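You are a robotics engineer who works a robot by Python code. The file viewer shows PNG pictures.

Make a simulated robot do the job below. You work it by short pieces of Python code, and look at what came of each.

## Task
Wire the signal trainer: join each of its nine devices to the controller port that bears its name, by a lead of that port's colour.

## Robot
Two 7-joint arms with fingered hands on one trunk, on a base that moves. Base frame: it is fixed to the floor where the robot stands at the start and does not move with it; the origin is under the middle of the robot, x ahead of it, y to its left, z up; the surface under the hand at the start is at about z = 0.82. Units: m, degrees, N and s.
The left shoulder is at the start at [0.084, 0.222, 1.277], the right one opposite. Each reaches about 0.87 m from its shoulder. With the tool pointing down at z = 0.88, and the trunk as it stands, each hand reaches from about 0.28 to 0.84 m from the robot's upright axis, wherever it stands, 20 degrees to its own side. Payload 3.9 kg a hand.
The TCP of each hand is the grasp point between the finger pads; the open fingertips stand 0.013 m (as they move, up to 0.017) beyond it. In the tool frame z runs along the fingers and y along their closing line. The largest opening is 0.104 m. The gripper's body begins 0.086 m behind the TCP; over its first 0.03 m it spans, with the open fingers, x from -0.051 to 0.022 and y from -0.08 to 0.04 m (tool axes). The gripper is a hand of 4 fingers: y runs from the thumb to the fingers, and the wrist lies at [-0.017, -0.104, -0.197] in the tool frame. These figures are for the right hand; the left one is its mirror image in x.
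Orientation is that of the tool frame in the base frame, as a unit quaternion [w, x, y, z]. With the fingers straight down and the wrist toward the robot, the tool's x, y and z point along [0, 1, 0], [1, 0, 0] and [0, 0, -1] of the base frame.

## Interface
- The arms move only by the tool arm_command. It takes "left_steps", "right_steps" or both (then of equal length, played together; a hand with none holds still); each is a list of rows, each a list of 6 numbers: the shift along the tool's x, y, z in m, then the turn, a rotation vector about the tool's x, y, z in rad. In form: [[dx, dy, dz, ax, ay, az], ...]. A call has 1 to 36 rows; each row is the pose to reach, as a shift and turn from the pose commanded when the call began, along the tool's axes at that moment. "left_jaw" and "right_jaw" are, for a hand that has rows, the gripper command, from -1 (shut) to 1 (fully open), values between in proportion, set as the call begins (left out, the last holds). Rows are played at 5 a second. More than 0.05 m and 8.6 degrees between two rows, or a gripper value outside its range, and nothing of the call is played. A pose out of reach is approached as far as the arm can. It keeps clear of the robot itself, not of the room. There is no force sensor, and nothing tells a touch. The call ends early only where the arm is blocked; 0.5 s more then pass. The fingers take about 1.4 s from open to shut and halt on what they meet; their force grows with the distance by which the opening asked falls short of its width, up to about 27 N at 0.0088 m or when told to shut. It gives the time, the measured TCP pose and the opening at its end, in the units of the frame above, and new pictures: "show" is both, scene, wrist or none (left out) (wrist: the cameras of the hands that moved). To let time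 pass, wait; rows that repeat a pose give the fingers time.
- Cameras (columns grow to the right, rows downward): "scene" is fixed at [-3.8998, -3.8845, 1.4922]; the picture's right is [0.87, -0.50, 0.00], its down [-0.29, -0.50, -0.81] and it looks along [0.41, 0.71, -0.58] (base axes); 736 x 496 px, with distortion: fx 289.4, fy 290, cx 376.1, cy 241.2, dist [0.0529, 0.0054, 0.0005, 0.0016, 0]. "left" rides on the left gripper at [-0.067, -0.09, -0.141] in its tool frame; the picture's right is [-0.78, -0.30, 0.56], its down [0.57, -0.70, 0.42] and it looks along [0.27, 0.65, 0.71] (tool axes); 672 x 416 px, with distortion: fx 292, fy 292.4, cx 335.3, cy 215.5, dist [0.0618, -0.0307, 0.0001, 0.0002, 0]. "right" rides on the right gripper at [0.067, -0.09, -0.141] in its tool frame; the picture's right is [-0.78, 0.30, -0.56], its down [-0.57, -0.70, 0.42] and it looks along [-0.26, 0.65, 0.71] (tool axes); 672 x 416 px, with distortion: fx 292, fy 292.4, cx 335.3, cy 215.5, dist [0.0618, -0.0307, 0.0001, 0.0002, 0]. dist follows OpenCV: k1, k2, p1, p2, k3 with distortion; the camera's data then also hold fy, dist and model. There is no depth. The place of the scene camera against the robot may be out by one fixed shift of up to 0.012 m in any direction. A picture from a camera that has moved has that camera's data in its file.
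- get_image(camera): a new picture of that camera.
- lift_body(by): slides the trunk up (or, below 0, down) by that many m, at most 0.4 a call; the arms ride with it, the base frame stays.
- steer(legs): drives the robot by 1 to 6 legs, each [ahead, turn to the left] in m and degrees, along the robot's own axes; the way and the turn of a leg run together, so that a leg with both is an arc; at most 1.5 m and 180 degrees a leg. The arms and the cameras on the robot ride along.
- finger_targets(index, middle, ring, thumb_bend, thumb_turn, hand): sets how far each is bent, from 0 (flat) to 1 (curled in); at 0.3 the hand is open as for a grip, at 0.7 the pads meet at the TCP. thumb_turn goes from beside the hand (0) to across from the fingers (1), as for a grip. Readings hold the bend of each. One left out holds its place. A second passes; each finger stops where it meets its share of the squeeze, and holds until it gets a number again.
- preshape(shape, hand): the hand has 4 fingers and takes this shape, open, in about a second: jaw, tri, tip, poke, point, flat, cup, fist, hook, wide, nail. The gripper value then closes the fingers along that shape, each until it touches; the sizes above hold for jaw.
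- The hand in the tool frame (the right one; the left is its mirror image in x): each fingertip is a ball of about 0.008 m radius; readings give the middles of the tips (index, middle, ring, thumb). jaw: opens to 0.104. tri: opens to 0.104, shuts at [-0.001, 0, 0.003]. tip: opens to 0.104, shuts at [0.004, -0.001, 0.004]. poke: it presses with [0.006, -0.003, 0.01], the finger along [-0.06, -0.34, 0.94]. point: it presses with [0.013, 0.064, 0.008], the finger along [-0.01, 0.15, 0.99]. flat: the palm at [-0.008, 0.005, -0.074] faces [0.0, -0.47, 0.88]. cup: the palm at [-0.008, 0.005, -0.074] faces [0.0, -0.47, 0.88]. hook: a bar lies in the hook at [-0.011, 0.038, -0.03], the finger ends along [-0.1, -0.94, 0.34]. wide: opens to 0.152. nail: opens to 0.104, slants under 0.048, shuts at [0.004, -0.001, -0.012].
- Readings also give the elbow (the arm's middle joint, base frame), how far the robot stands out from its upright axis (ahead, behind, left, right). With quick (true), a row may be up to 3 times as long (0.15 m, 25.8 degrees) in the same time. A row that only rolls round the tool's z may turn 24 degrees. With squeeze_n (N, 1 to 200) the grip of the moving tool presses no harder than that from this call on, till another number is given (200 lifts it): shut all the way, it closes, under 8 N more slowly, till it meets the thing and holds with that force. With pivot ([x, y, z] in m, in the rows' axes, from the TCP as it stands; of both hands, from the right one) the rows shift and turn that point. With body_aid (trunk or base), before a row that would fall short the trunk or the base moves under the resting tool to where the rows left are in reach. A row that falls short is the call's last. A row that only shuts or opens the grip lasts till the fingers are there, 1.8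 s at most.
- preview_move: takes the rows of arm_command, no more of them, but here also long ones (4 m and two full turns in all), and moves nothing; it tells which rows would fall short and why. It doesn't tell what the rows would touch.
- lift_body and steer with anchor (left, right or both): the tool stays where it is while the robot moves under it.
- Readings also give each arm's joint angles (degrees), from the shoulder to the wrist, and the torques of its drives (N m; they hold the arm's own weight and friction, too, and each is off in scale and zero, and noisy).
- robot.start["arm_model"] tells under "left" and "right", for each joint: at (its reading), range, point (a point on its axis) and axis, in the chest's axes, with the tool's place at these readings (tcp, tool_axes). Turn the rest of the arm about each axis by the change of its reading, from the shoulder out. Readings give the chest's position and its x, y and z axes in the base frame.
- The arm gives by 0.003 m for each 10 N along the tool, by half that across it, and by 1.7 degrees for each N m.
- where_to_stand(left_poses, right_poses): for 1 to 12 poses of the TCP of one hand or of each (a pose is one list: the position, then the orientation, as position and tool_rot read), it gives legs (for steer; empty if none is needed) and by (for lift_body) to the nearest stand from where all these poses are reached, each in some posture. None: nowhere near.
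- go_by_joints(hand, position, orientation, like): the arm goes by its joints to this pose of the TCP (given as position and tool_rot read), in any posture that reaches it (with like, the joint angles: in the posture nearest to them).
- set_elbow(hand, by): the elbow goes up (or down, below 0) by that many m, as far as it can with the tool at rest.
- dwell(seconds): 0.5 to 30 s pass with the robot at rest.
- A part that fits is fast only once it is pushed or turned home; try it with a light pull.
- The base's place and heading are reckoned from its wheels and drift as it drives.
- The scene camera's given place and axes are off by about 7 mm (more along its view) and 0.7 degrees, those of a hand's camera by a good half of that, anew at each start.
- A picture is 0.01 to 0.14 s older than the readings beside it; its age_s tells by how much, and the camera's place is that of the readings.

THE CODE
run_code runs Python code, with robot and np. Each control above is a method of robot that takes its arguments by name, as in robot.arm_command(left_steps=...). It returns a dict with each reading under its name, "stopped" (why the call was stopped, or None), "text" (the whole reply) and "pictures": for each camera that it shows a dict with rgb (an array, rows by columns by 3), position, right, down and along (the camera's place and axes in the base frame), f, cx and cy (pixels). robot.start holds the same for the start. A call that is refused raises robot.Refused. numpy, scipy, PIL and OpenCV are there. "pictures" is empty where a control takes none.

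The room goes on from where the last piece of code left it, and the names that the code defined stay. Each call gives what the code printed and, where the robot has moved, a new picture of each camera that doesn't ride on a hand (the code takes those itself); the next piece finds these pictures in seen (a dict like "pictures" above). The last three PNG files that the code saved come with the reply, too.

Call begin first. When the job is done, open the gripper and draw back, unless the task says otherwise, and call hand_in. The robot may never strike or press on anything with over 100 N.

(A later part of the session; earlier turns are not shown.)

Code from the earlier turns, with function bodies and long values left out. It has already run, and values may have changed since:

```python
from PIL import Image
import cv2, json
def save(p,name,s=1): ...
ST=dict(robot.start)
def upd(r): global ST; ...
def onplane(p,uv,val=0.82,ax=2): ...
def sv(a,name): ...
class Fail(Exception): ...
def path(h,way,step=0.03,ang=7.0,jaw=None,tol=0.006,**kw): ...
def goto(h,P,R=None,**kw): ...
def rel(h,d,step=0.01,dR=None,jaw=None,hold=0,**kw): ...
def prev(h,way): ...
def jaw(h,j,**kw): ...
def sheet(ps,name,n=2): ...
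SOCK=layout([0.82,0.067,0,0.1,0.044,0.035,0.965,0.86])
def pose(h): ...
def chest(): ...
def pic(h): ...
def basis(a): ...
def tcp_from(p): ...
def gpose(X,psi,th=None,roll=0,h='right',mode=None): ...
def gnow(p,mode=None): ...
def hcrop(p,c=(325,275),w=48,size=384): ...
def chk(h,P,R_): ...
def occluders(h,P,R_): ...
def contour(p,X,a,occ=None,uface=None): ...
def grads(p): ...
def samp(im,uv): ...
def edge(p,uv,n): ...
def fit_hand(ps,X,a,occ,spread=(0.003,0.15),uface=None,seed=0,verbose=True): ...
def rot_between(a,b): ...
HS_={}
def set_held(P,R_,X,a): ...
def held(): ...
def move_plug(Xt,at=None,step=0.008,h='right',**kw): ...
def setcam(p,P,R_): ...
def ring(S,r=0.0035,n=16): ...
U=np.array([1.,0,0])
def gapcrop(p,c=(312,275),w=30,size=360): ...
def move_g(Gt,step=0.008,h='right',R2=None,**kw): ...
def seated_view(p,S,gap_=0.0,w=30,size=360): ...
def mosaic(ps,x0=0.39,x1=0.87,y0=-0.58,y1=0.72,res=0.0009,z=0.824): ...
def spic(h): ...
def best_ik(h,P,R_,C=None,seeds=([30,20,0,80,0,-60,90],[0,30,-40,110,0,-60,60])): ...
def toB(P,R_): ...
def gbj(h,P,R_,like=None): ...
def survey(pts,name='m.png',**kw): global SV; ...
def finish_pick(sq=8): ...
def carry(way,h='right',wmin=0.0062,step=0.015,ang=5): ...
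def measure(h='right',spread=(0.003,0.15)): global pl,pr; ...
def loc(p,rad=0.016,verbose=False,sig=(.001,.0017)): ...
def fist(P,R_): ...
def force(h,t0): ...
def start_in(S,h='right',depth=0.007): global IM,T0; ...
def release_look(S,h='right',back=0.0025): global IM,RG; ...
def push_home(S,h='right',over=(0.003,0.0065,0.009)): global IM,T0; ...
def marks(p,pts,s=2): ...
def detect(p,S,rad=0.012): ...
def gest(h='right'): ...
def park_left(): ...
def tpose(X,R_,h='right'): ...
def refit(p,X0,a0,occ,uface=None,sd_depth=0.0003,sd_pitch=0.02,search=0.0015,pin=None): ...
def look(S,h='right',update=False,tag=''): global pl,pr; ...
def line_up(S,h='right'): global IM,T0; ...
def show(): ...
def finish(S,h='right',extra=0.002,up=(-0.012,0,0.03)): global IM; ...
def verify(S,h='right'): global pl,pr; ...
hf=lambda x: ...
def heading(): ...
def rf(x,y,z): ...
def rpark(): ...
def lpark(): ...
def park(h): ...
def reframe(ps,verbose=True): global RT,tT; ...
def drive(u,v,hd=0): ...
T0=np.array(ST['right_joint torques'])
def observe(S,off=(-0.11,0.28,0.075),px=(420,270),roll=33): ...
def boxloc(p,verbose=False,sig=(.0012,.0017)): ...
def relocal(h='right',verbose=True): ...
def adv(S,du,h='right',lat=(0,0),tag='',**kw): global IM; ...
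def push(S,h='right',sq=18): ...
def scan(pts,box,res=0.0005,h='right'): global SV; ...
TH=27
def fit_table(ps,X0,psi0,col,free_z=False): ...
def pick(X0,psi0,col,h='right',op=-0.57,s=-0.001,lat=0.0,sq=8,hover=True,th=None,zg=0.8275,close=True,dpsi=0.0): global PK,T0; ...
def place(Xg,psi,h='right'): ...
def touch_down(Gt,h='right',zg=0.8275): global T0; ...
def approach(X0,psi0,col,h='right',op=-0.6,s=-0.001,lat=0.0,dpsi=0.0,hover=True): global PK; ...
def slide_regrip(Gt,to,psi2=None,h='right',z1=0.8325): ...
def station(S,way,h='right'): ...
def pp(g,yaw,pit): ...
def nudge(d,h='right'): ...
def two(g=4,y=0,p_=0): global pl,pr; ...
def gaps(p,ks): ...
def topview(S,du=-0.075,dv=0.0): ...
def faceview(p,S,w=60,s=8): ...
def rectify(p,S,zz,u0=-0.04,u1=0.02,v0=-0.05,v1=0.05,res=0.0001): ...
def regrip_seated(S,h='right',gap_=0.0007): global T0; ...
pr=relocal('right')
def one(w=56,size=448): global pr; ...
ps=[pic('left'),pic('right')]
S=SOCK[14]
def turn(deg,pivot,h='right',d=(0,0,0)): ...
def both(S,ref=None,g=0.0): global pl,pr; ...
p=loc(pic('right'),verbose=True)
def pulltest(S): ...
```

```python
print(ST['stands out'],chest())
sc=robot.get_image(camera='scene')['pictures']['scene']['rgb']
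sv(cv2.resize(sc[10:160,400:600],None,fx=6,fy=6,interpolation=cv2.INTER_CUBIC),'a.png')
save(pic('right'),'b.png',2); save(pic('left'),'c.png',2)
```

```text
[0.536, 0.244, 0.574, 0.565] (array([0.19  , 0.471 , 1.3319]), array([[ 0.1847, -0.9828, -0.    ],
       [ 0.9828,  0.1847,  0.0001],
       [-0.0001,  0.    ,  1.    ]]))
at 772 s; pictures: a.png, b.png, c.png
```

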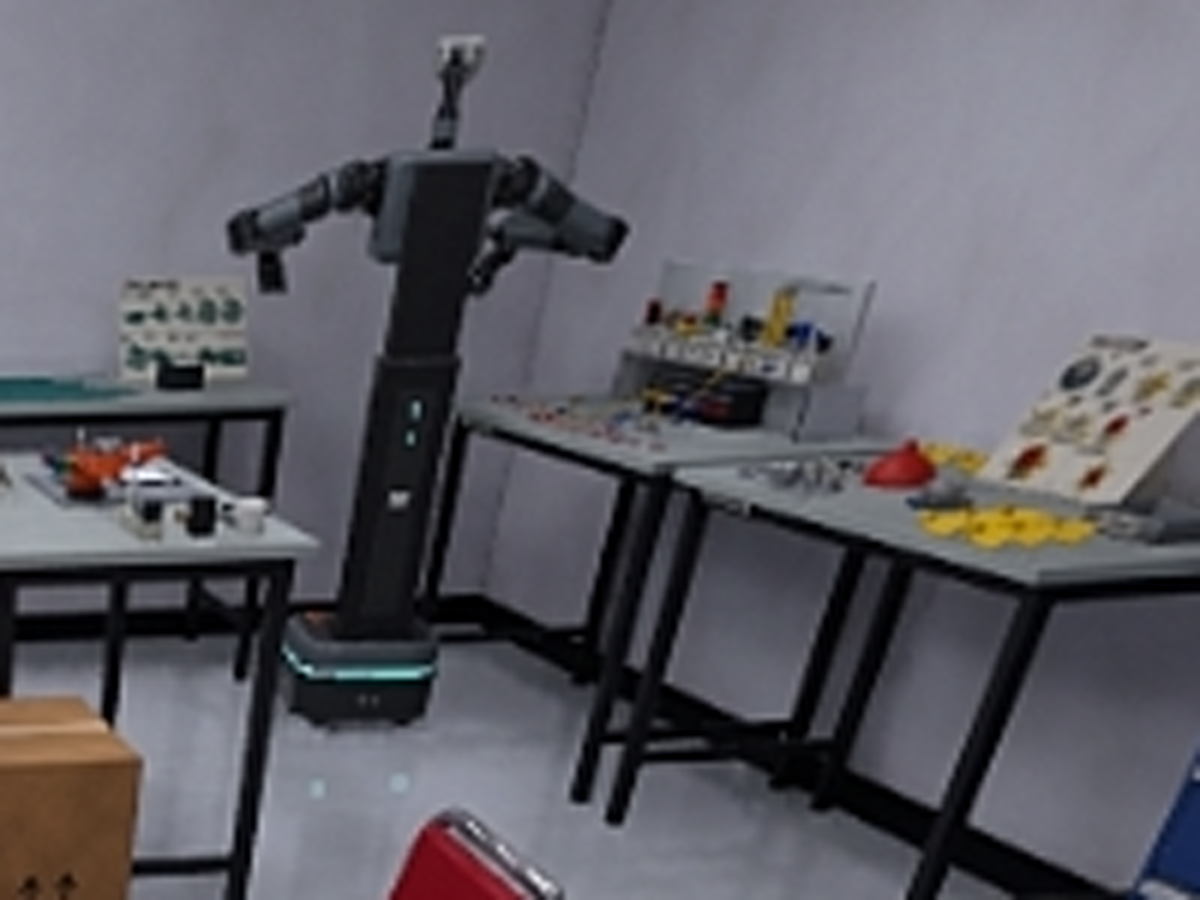

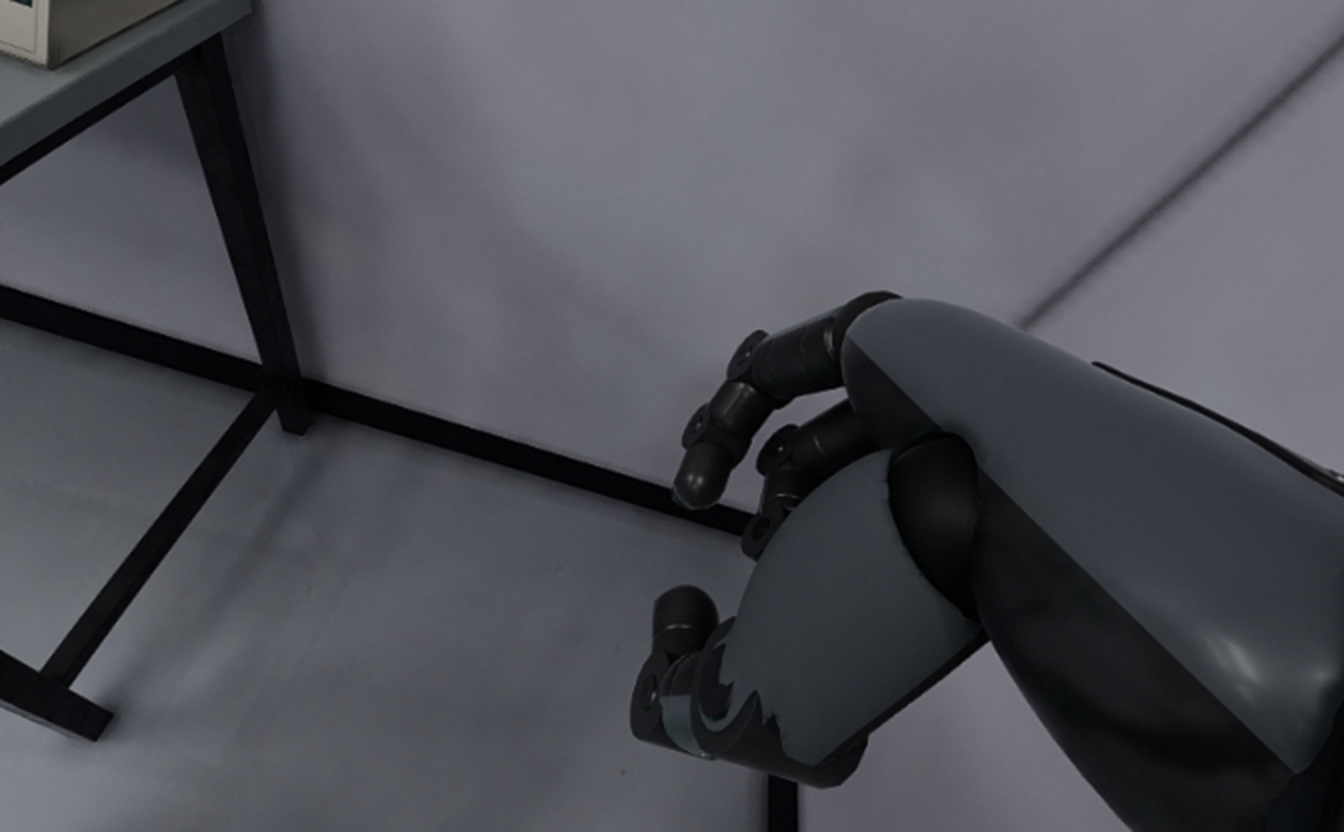

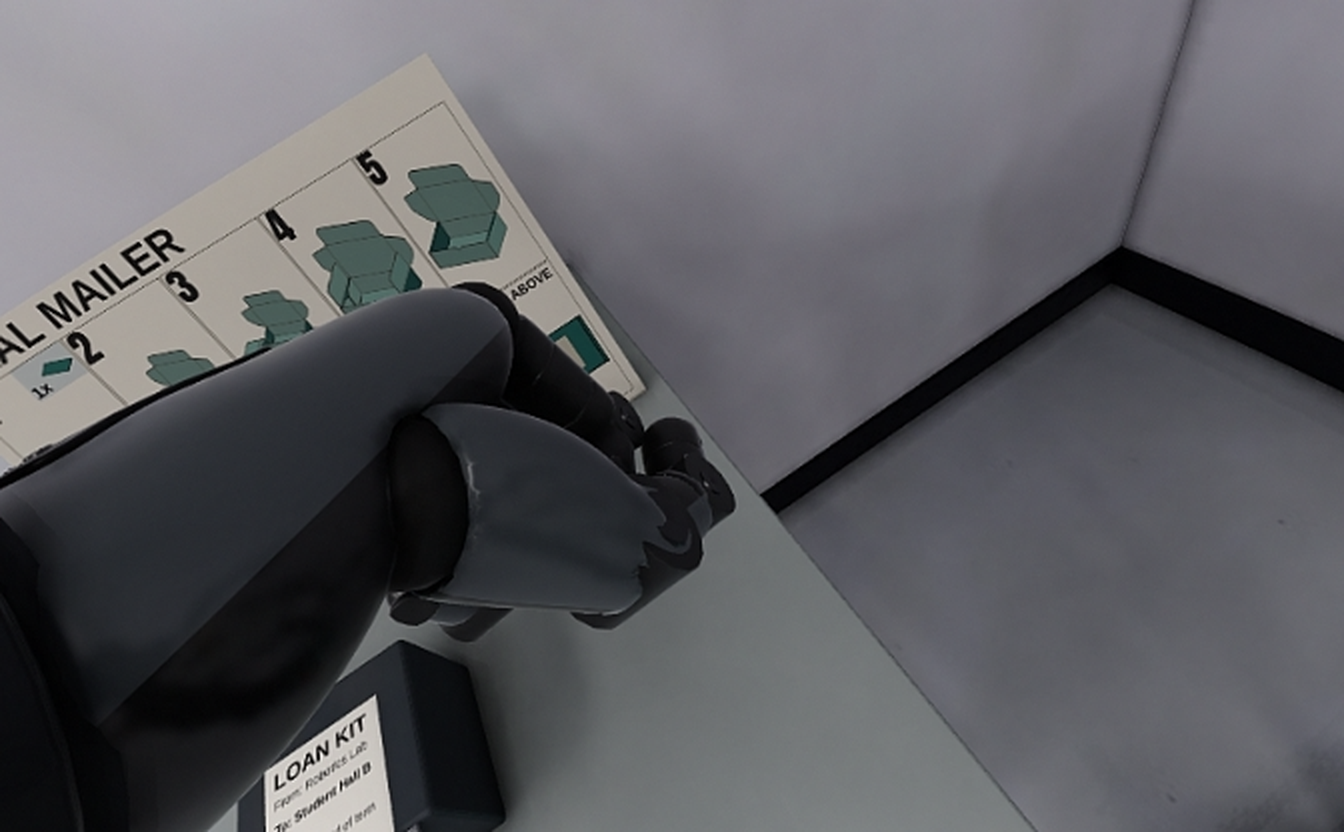

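```python
r=upd(robot.steer(legs=[[-0.14,0.0]])); print(r['stopped'],chest()[0],heading())
if not r['stopped']:
    # look down at the base and the leg with the right camera
    c,Rc=chest()
    C=c*[1,1,0]+Rc@np.array([0.36,-0.30,0])+[0,0,1.22]
    print(C)
    r=upd(robot.steer(legs=[[0,-44.0]])); print(r['stopped'],chest()[0],heading())
ps=[pic('left'),pic('right')]; save(ps[0],'a.png',2); save(ps[1],'b.png',2)
```

```text
None [0.163  0.3357 1.331 ] 79.11813313183939
[0.5256 0.6326 1.2189]
None [0.1626 0.3346 1.3301] 36.215514599553295
at 776 s; pictures: scene, a.png, b.png
```

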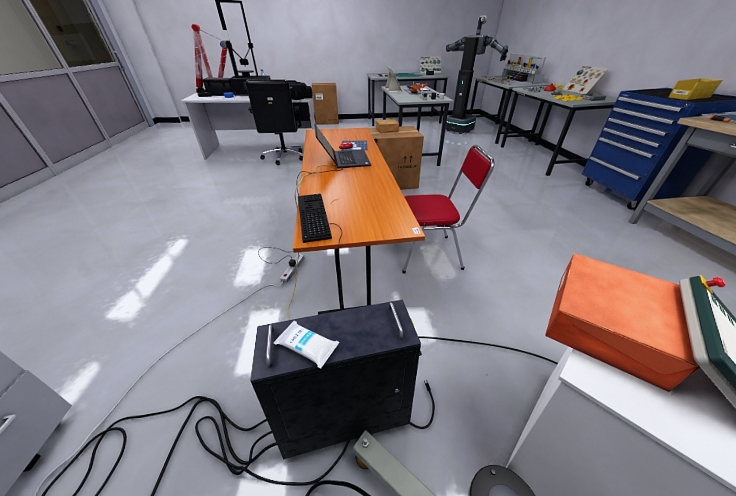

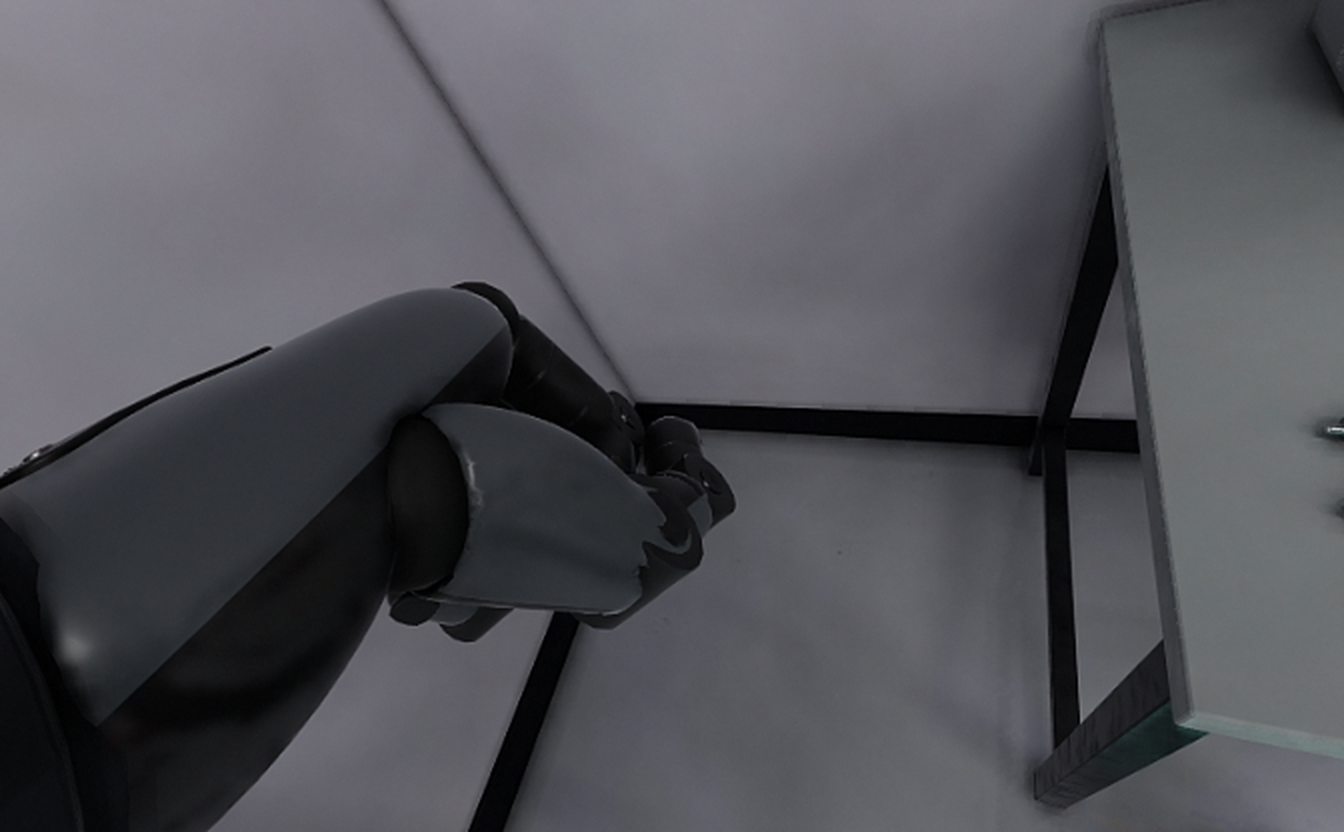

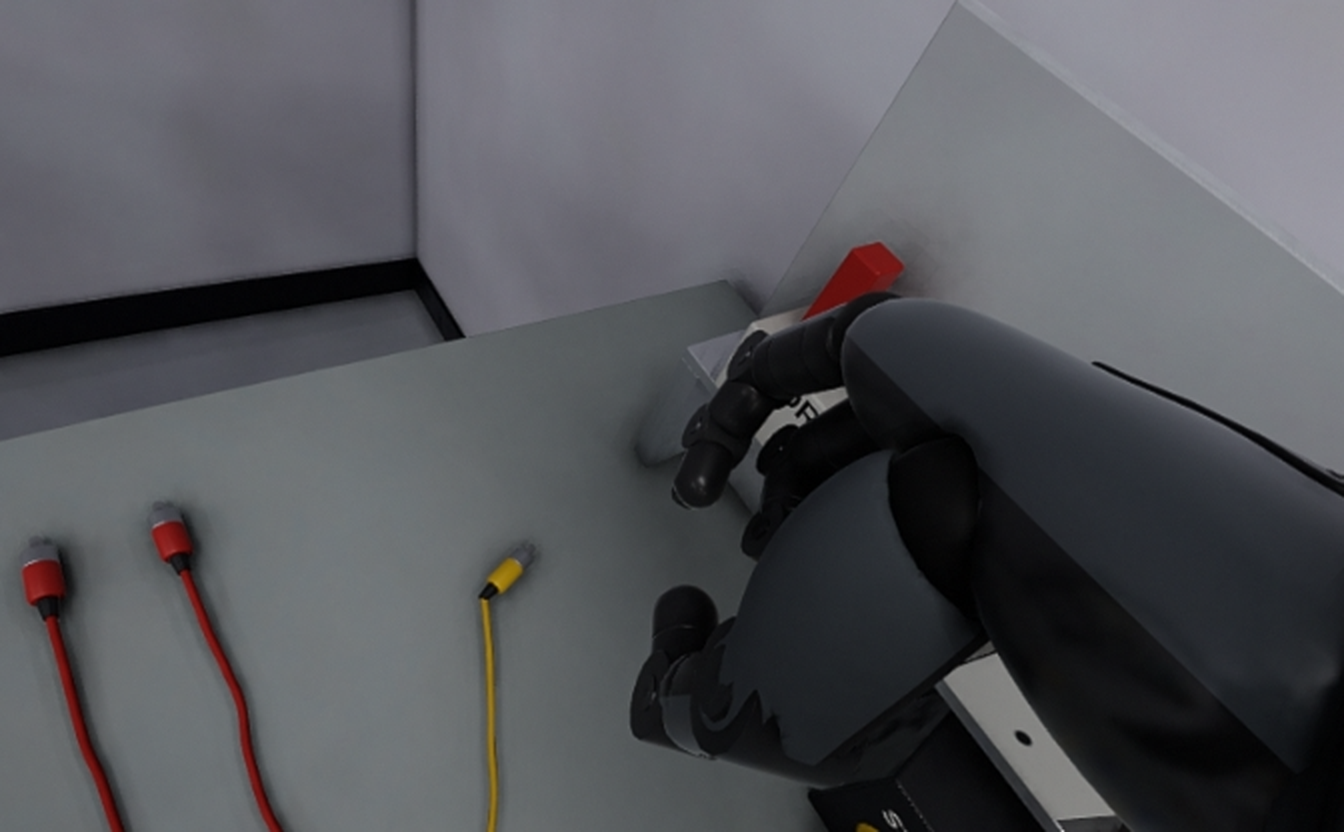

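```python
print('leg',onplane(ps[0],np.array([1035,797])/2,0),onplane(ps[0],np.array([1062,810])/2,0),'corner',onplane(ps[0],np.array([1178,720])/2,0.82))
goto('right',*gpose([0.68,0.30,1.03],70,10,0),step=0.04,ang=8); p1=pic('right')
goto('right',*gpose([0.68,0.10,1.03],70,10,0),step=0.04,ang=8); p2=pic('right')
reframe([p1,p2])
scan([([0.66,-0.02,0.99],100),([0.66,0.12,0.99],110),([0.66,0.27,0.99],110),([0.64,0.42,0.99],110),([0.58,0.40,0.97],140),([0.60,0.22,0.97],150),([0.60,0.06,0.97],150)],(0.40,0.85,-0.1,0.70))
```

```text
leg [0.4499 0.6574 0.    ] [0.4427 0.6231 0.    ] corner [0.4013 0.6878 0.82  ]
reframe [0.1404 3.2445 0.0188] [5, 6] cost 2.6
stand [0.1629 0.3376 1.3298] heading 36.2
at 792 s; pictures: scene, m.png
```

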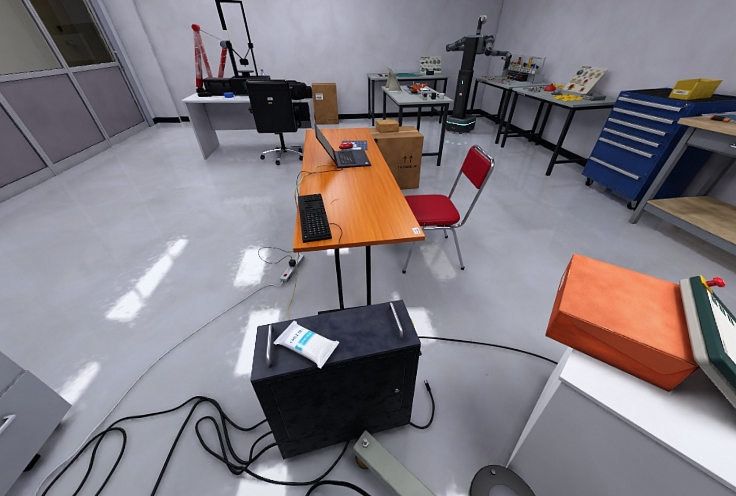

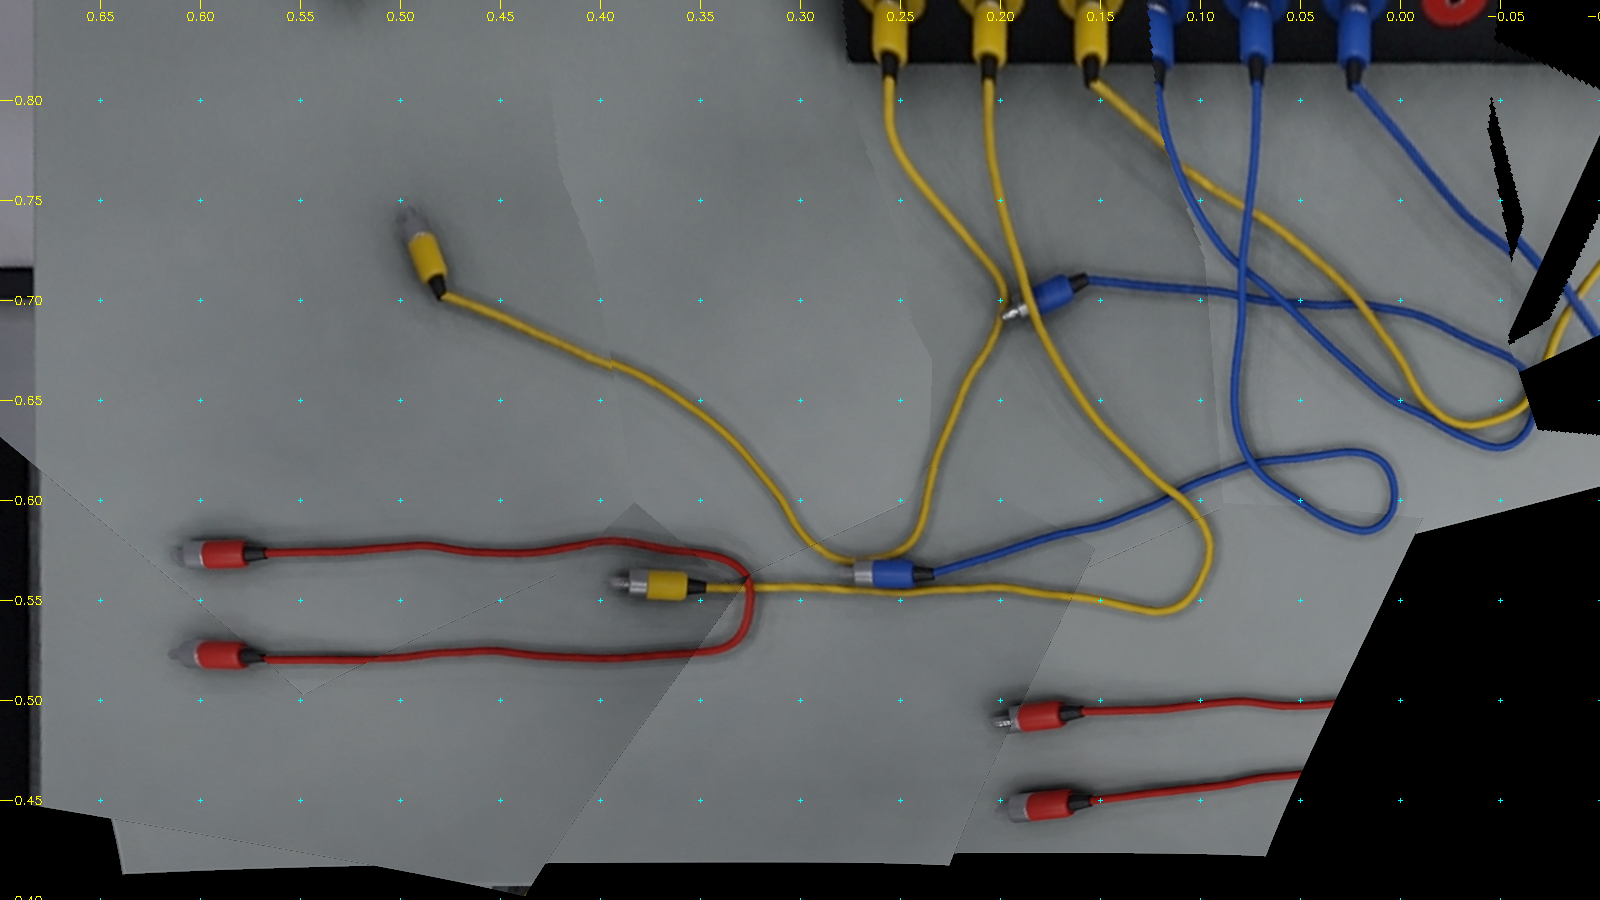

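```python
goto('right',*gpose([0.60,0.45,0.96],100,20,0),step=0.04,ang=8)
pick((0.573,0.588),90,'r',op=-0.57)
```

```text
off target (np.float64(0.006429098161842645), np.float64(0.33623387244500363)) [0.6044 0.4545 0.9436] [-20.9, 13.3, -30.1, 127.8, -21.8, -75.4, 74.4] time: 794.9
left_position: [0.6525, 0.6749, 1.0512]
left_tool_rot: [0.105, 0.61, 0.781, -0.079]
left_width: 0.0002
left_shape: fist
left_bend: [0.99, 1.0, 1.0, 0.85, 0.84]
left_fingertips: [[-0.0082, -0.0056, -0.0548], [0.011, -0.0062, -0.0557], [0.0298, -0.0105, -0.0618], [-0.0213, 0.0164, -0.0179]
Traceback (most recent call last):
  File "code130", line 1, in <module>
    goto('right',*gpose([0.60,0.45,0.96],100,20,0),step=0.04,ang=8)
    ~~~~^^^^^^^^^^^^^^^^^^^^^^^^^^^^^^^^^^^^^^^^^^^^^^^^^^^^^^^^^^^
  File "code7", line 28, in goto
    def goto(h,P,R=None,**kw): return path(h,[(P,pose(h)[1] if R is None else R)],**kw)
                                      ~~~~^^^^^^^^^^^^^^^^^^^^^^^^^^^^^^^^^^^^^^^^^^^^^
  File "code7", line 26, in path
    if e[0]>tol or e[1]>3: print('off target',e,pose(h)[0],ST[h+'_joint angles'],r['text'][:300]); raise Fail('off')
                                                                                                   ^^^^^^^^^^^^^^^^^
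Fail: off
at 795 s; pictures: scene
```

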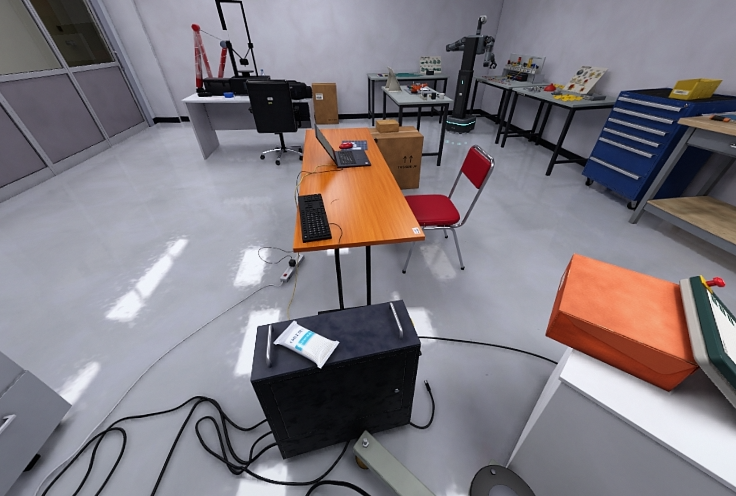

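```python
path.__defaults__=(0.03,7.0,None,0.009)
print(prev('right',[gpose([0.573,0.548,0.872],90,TH,0),gpose([0.573,0.588,0.828],90,TH,0)]))
pick((0.573,0.588),90,'r',op=-0.57)
```

```text
every row is in reach
right fingertips at the last pose, as now bent (base frame): [[0.765, 0.328, 0.826], [0.73, 0.313, 0.85], [0.715, 0.298, 0.849], [0.728, 0.345, 0.827]]
 2nd fit [-0.5 -0.6  0. ]
plug at [0.5722 0.5839 0.8268] psi 92.2
  z 0.8275 read 0.8302 F [-0.4  0.7 -2.1]
down [ -2.  12. -48.  91. -30. -64. 117.]
width 0.0109 0.0088 [0.008, 0.0094, -0.0112] [0.0016, -0.0143, -0.013]
at 801 s; pictures: scene, a.png
```

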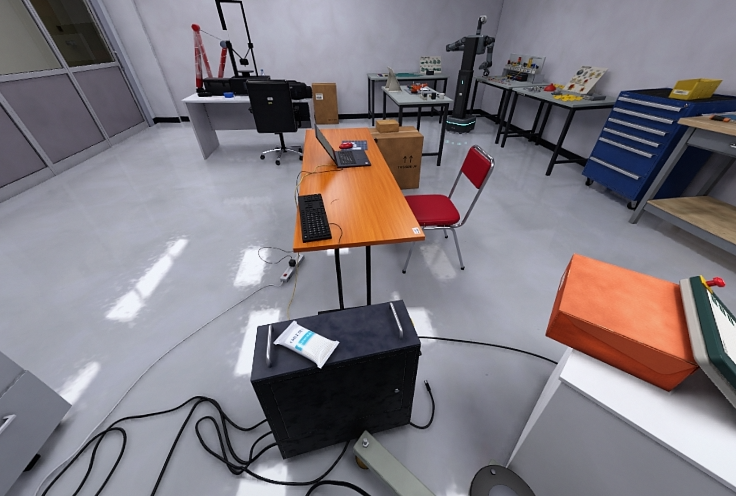

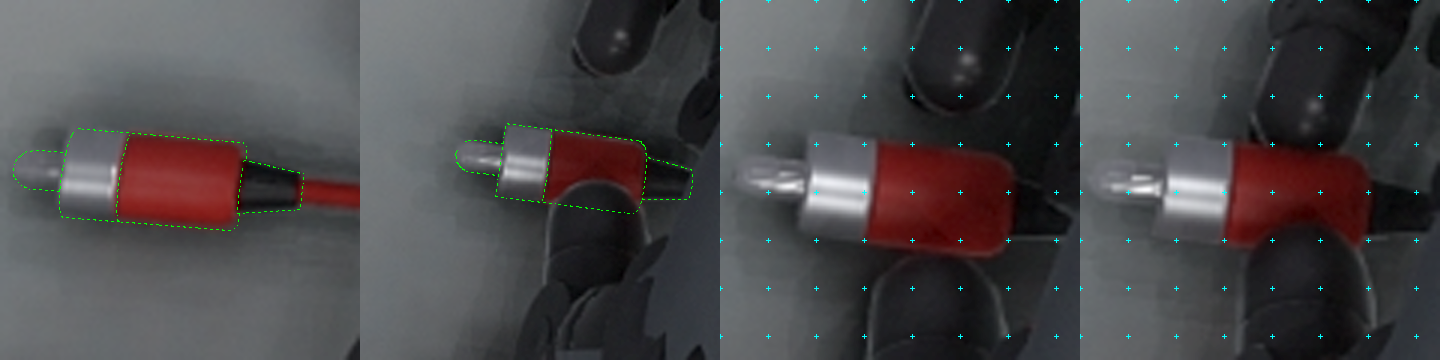

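```python
carry([([0.585,0.56,0.90],88,0),([0.63,0.45,0.99],75,0),([0.67,0.33,1.02],60,5)],wmin=0.0052)
save(pic('right'),'a.png',2)
sc=robot.get_image(camera='scene')['pictures']['scene']['rgb']
sv(cv2.resize(sc[30:110,450:570],None,fx=9,fy=9,interpolation=cv2.INTER_CUBIC),'b.png')
```

```text
[0.585, 0.56, 0.9] 0.0088 [ -4  14 -46 105 -29 -76 112]
[0.63, 0.45, 0.99] 0.0083 [-14  20 -35 128 -27 -88 107]
[0.67, 0.33, 1.02] 0.0083 [-22  20 -15 138 -16 -94 104]
at 808 s; pictures: scene, c.png, a.png, b.png
```

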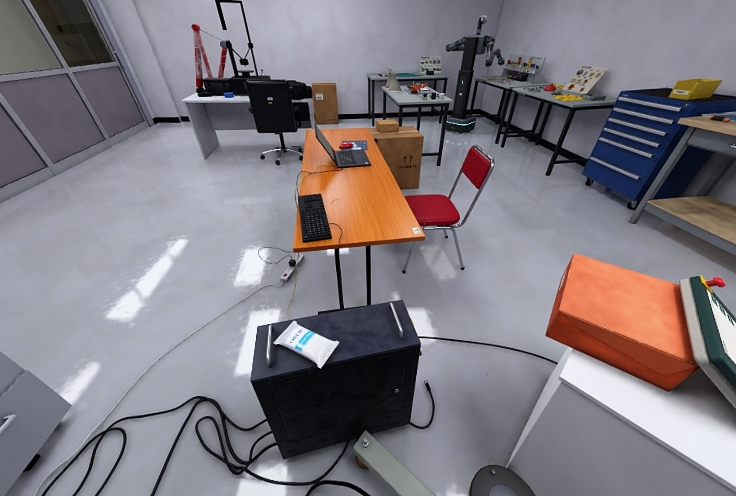

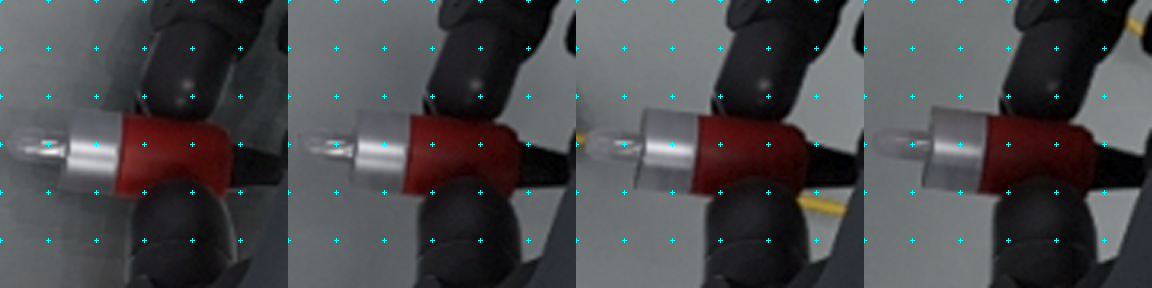

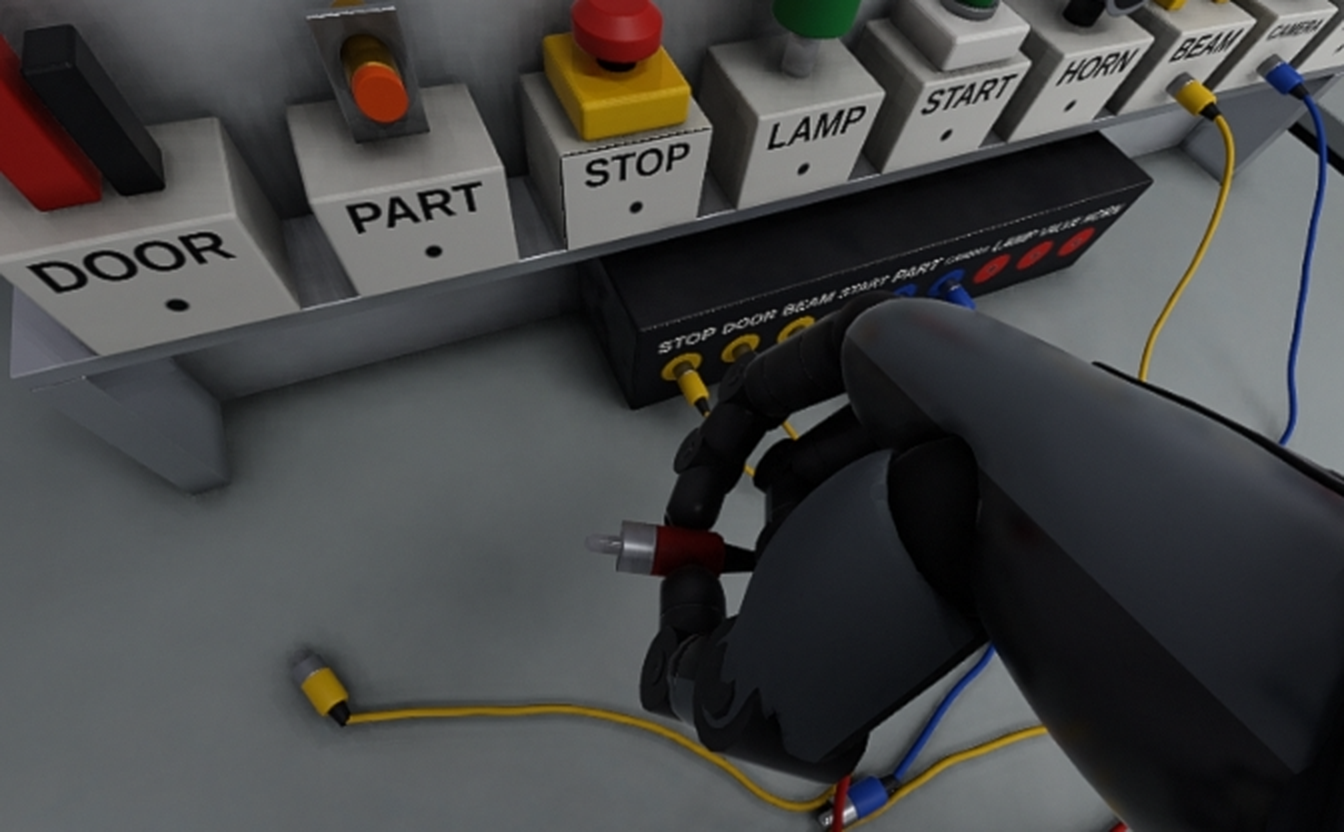

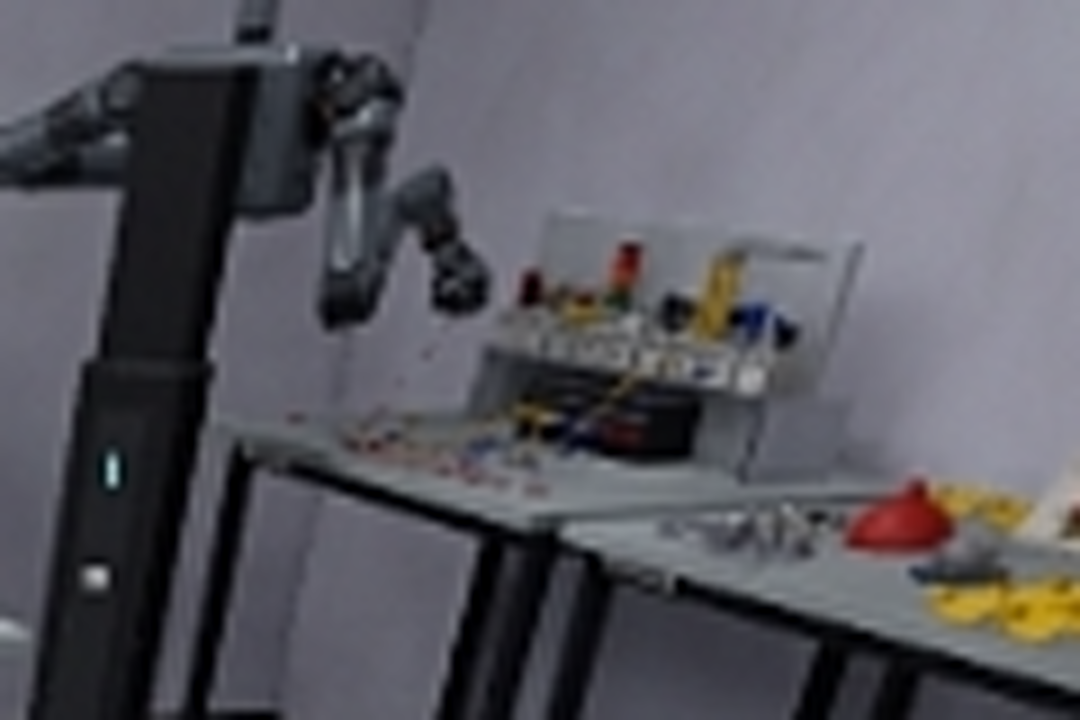

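```python
r=upd(robot.steer(legs=[[0,-47.0]],anchor='right')); print(r['stopped'],chest()[0],heading(),pose('right')[0],ST['right_width'],ST['right_joint angles'])
ps=[pic('left'),pic('right')]; reframe(ps); save(ps[0],'a.png',2); save(ps[1],'b.png',2)
```

```text
None [0.1633 0.3369 1.3326] -11.169761582465577 [0.6708 0.3283 1.0048] 0.0082 [18.8, 1.2, -50.4, 103.3, -11.4, -92.1, 98.1]
reframe [ 0.5296 -2.2275  0.0913] [4, 6] cost 1.7
stand [0.1638 0.3346 1.3326] heading -11.1
at 815 s; pictures: scene, a.png, b.png
```

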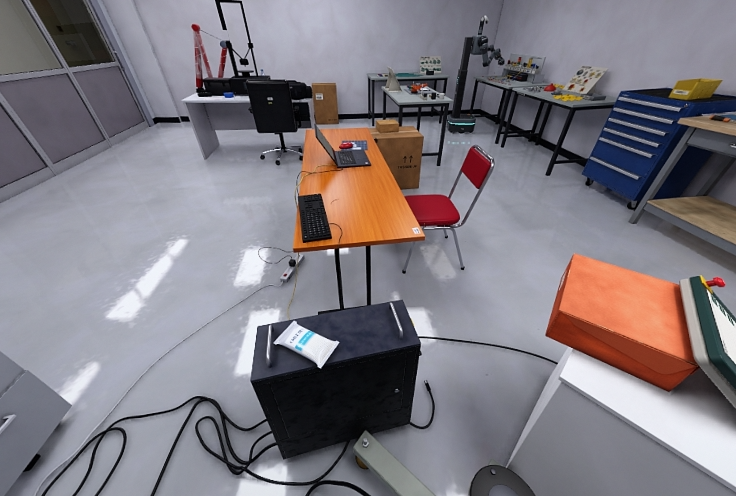

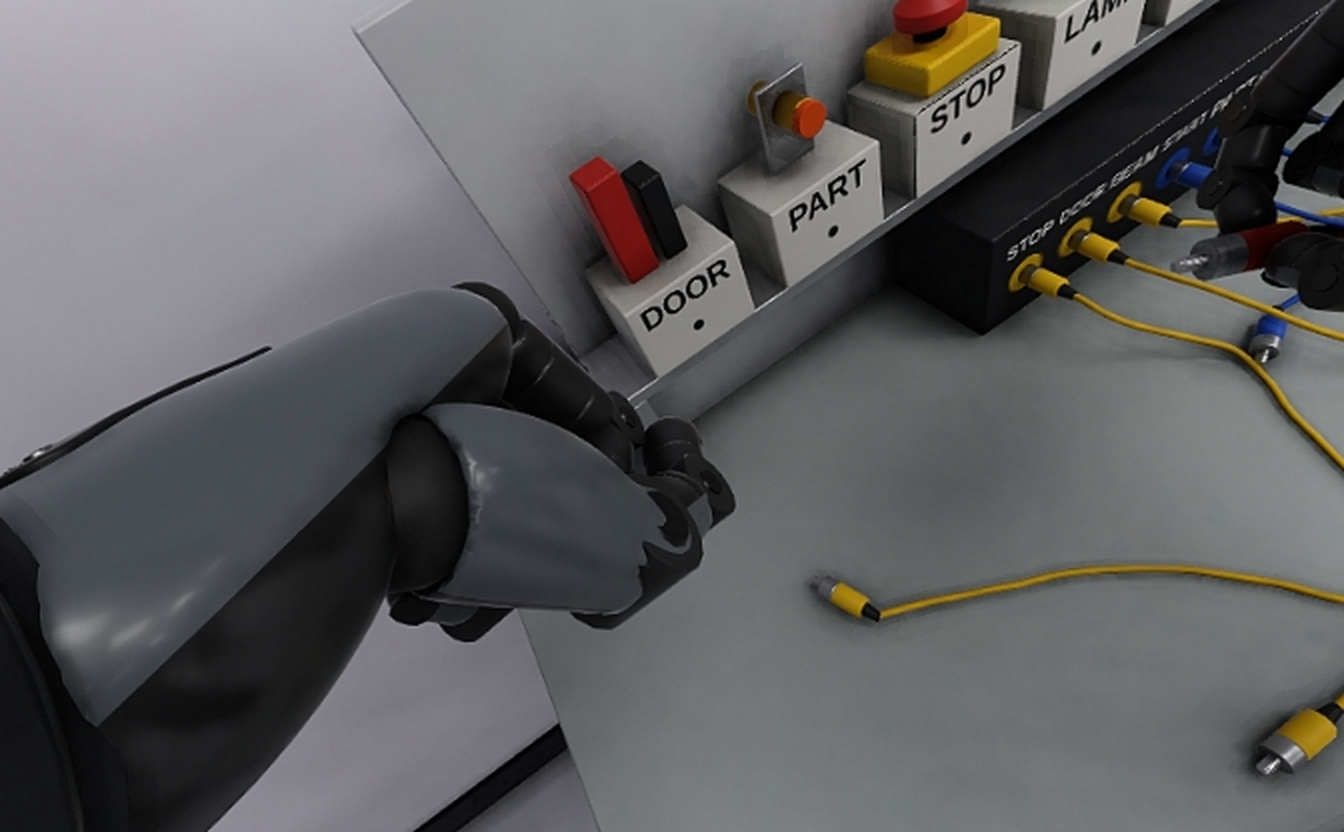

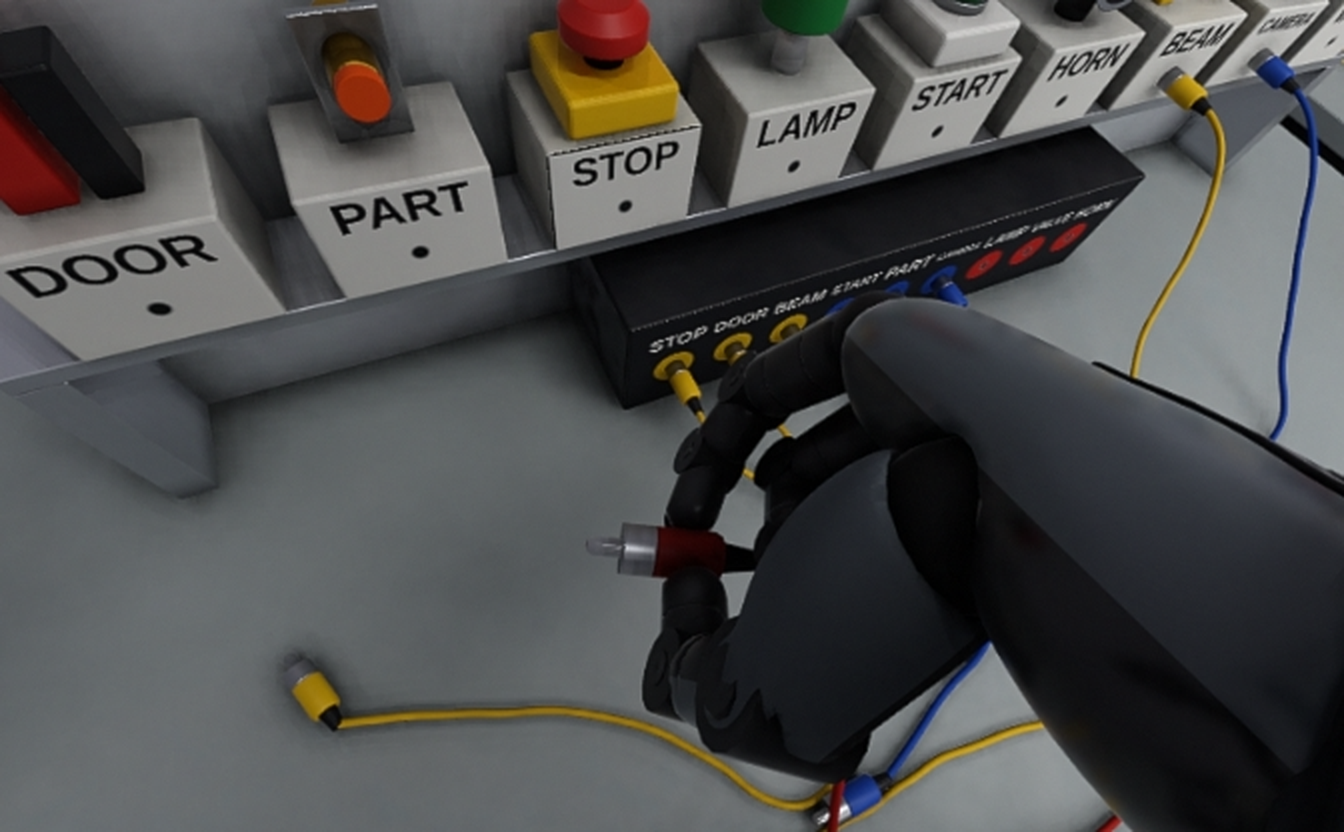

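```python
def push2(S,h='right',sq=18,n=8):
    x0=HS_['x'].copy(); X,a=held(); e=(S-X-a*0.0245)[1:]
    HS_['cmd']=X[0]
    X,a,F=adv(S,S[0]-0.0275+0.003-X[0],h,lat=np.clip(e*0.5,-.0007,.0007)); X,a,F=adv(S,0.003,h)
    e=X+a*0.0245-S
    if np.hypot(e[1],e[2])>0.003 or e[0]<-0.0028: show(); raise Fail('not started')
    jaw(h,-1,squeeze_n=sq); done=False; tot=0; gs=[]
    for k in range(n):
        yaw=np.degrees(np.arctan2(a[1],a[0]))
        if abs(yaw)>1.8 and abs(tot)<6:
            d=-float(np.clip(0.75*yaw,-2.5,2.5)); tot+=d; turn(d,S); X,a=held()
        lat=np.array([0.0002,np.clip((S-X)[2]*0.4,-0.0006,0.0006)])
        F0=F; X,a,F=adv(S,0.0024,h,lat=lat)
        p=pic(h); Xr,ar,q=refit(p,*held(),occluders(h,*tcp_from(p)),S[0],search=0.003); gr=(S[0]-(Xr+ar*0.0185)[0])*1000; gs.append(gr); print('      gap by reading %.1f'%gr)
        g_=S[0]-(X+a*0.0185)[0]
        if g_<0.001 and gr<1.5: done=True; break
        if F[0]>17 or ST[h+'_width']<0.0035 or np.linalg.norm(HS_['x']-x0)>0.008 or a[0]<np.cos(np.radians(9)): break
    show(); return done
S=SOCK[15]; v=S[1]
print(prev('right',[gpose([0.70,0.12,0.98],35,None,10),gpose([0.748,v,0.90],0,None,20),gpose([0.82,v,0.866],-6,None,20)]))
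station(S,[([0.68,0.15,0.99],40,10),([0.71,0.0,0.95],10,20),([0.748,v,0.90],0,20),([0.748,v,0.868],-3,20)])
```

```text
every row is in reach
right fingertips at the last pose, as now bent (base frame): [[0.744, -0.33, 0.863], [0.719, -0.309, 0.897], [0.706, -0.293, 0.898], [0.754, -0.307, 0.872]]
[0.68, 0.15, 0.99] 0.0082 [ 14  18 -38 110  -1 -92 108]
[0.71, 0.0, 0.95] 0.0082 [ 16  18 -20  96   5 -91 119]
[0.748, np.float64(-0.02099999999999999), 0.9] 0.0082 [ 23  14 -20  76   3 -83 127]
[0.748, np.float64(-0.02099999999999999), 0.868] 0.0082 [ 23  12 -21  70   1 -78 131]
obs [0.7744 0.1138 0.9155] zmin 0.897 umax 0.820 gap 0.080
left [ 52.  15. -93.  42.  46.  45.  26.]
right loc [15, 16, 17] [ 1.6  0.6  0.3 -0.9  0.9  2.9] res 0.11
left loc [16, 17] [-0.5 -1.   0.1  1.1 -0.5 -0.2] res 0.07
 plug [ 0.7505 -0.0182  0.8624] yaw -2.0 pitch 9.1 tip [ 0.7747 -0.019   0.8663] [(169, 199), (83, 99)] rms 0.55 sd [0.0576 0.0479 0.0928 0.1748 0.3967]
  in grip (along,side,down) mm [ 1.7768 -1.4462  3.6771] angles [-3.9194 -8.24  ]
at 828 s; pictures: scene, a.png
```

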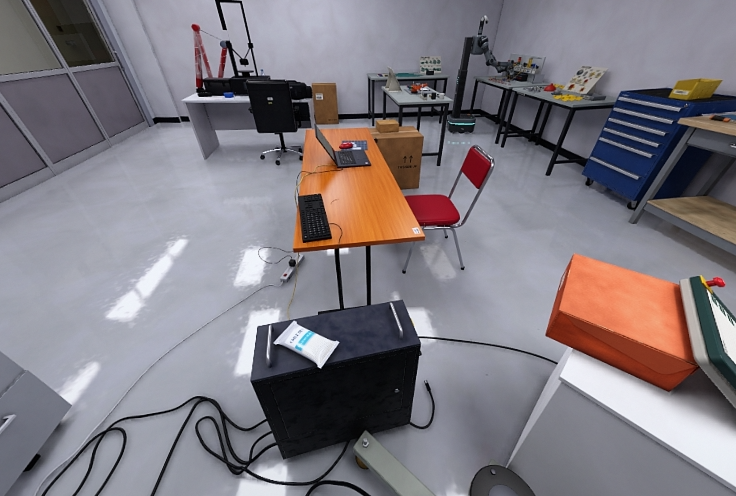

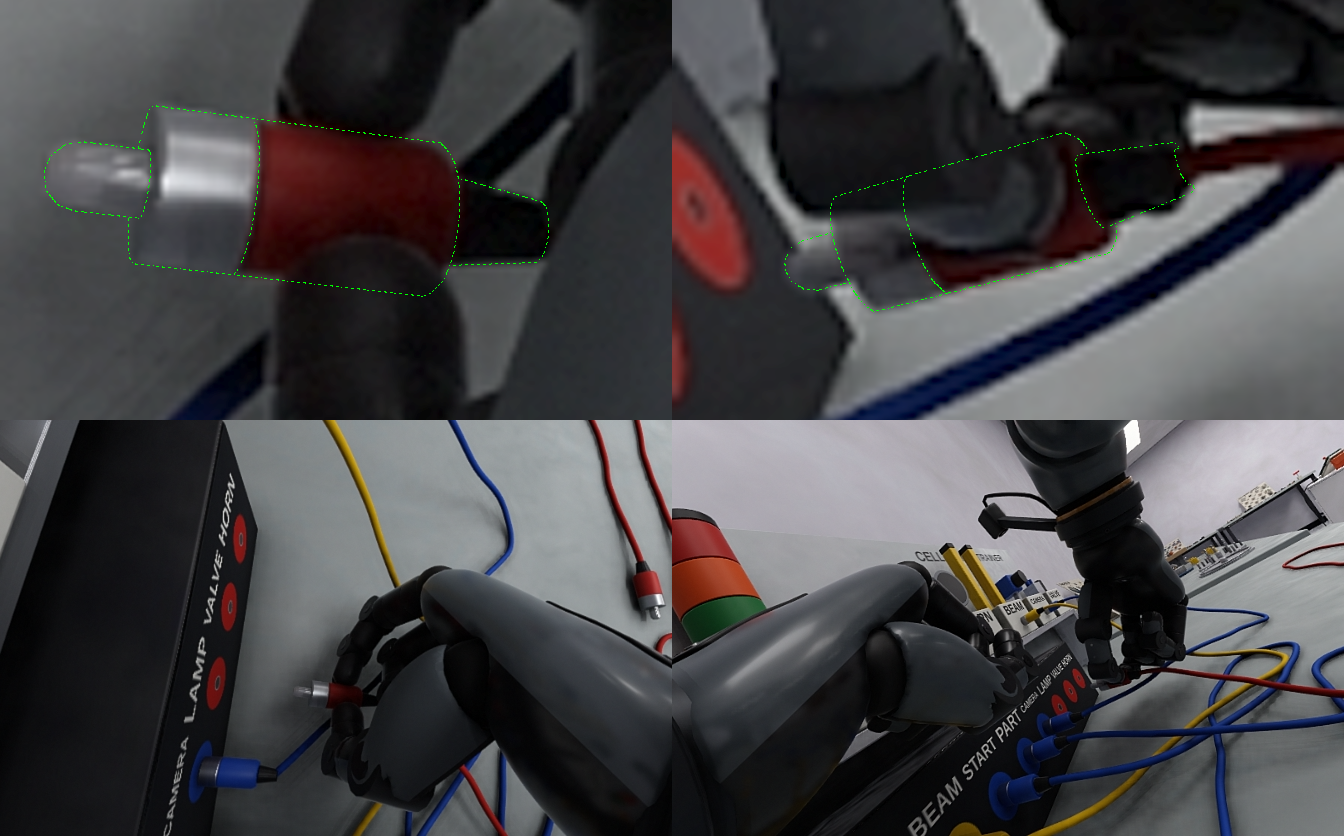

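```python
def line_up2(S,pit=0.0,yaw=0.0,h='right'):
    global IM,T0
    at=pp(0,yaw,pit)[1]
    X,a=held(); Xt=S-at*0.0245; move_plug([min(X[0],S[0]-0.05),Xt[1],Xt[2]],at,h=h); move_plug(Xt-U*0.0085,h=h)
    for k in range(3):
        X,a,im=look(S,h,update=True,tag='pre'); e=X+a*0.0245-S
        if np.hypot(e[1],e[2])>0.005 or a@at<np.cos(np.radians(10)): sheet(im,'a.png'); raise Fail('plug moved')
        if np.hypot(e[1],e[2])<0.0006 and a@at>np.cos(np.radians(2)): break
        move_plug(Xt-U*0.0075,at,h=h)
    IM=im; T0=np.array(ST[h+'_joint torques']); HS_['cmd']=held()[0][0]
line_up2(S,6,-1)
print('cam',pr['position'])
X,a=measure()
a_=np.array(Image.open('a.png')); b_=np.array(Image.open('b.png')); sv(np.vstack([a_[130:550],b_]),'a.png'); import os; os.remove('b.png')
print('tip-sock',(X+a*0.0245-S)*1000)
```

```text
pre lm [5] slip [ 0.1  0.1 -0. ] yaw -1.7 pitch 6.0 tipc-sock [-9.3  0.5 -0.4] gap 15.2 w 0.0082 q 0.90
pre lm [5] slip [-0. -0.  0.] yaw -1.1 pitch 6.0 tipc-sock [-7.4 -1.   0.7] gap 13.4 w 0.0082 q 0.86
pre lm [5] slip [ 0.  0. -0.] yaw -0.9 pitch 5.9 tipc-sock [-7.4  0.7  0.1] gap 13.4 w 0.0082 q 0.88
cam [ 0.8136 -0.0139  1.0222]
right loc [5] [ 0.6 -0.5  0.4  0.1  0.1  0.1] res 0.00
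left loc NONE
 plug [ 0.7866 -0.0211  0.848 ] yaw -1.3 pitch -2.3 tip [ 0.8111 -0.0216  0.847 ] [(172, 189), (50, 101)] rms 0.61 sd [0.0605 0.0461 0.1281 0.1673 0.7054]
  in grip (along,side,down) mm [ 0.3262  1.8635 11.8611] angles [-0.2138 -0.8652]
tip-sock [ -8.9004  -0.6183 -12.9583]
at 832 s; pictures: scene, a.png
```

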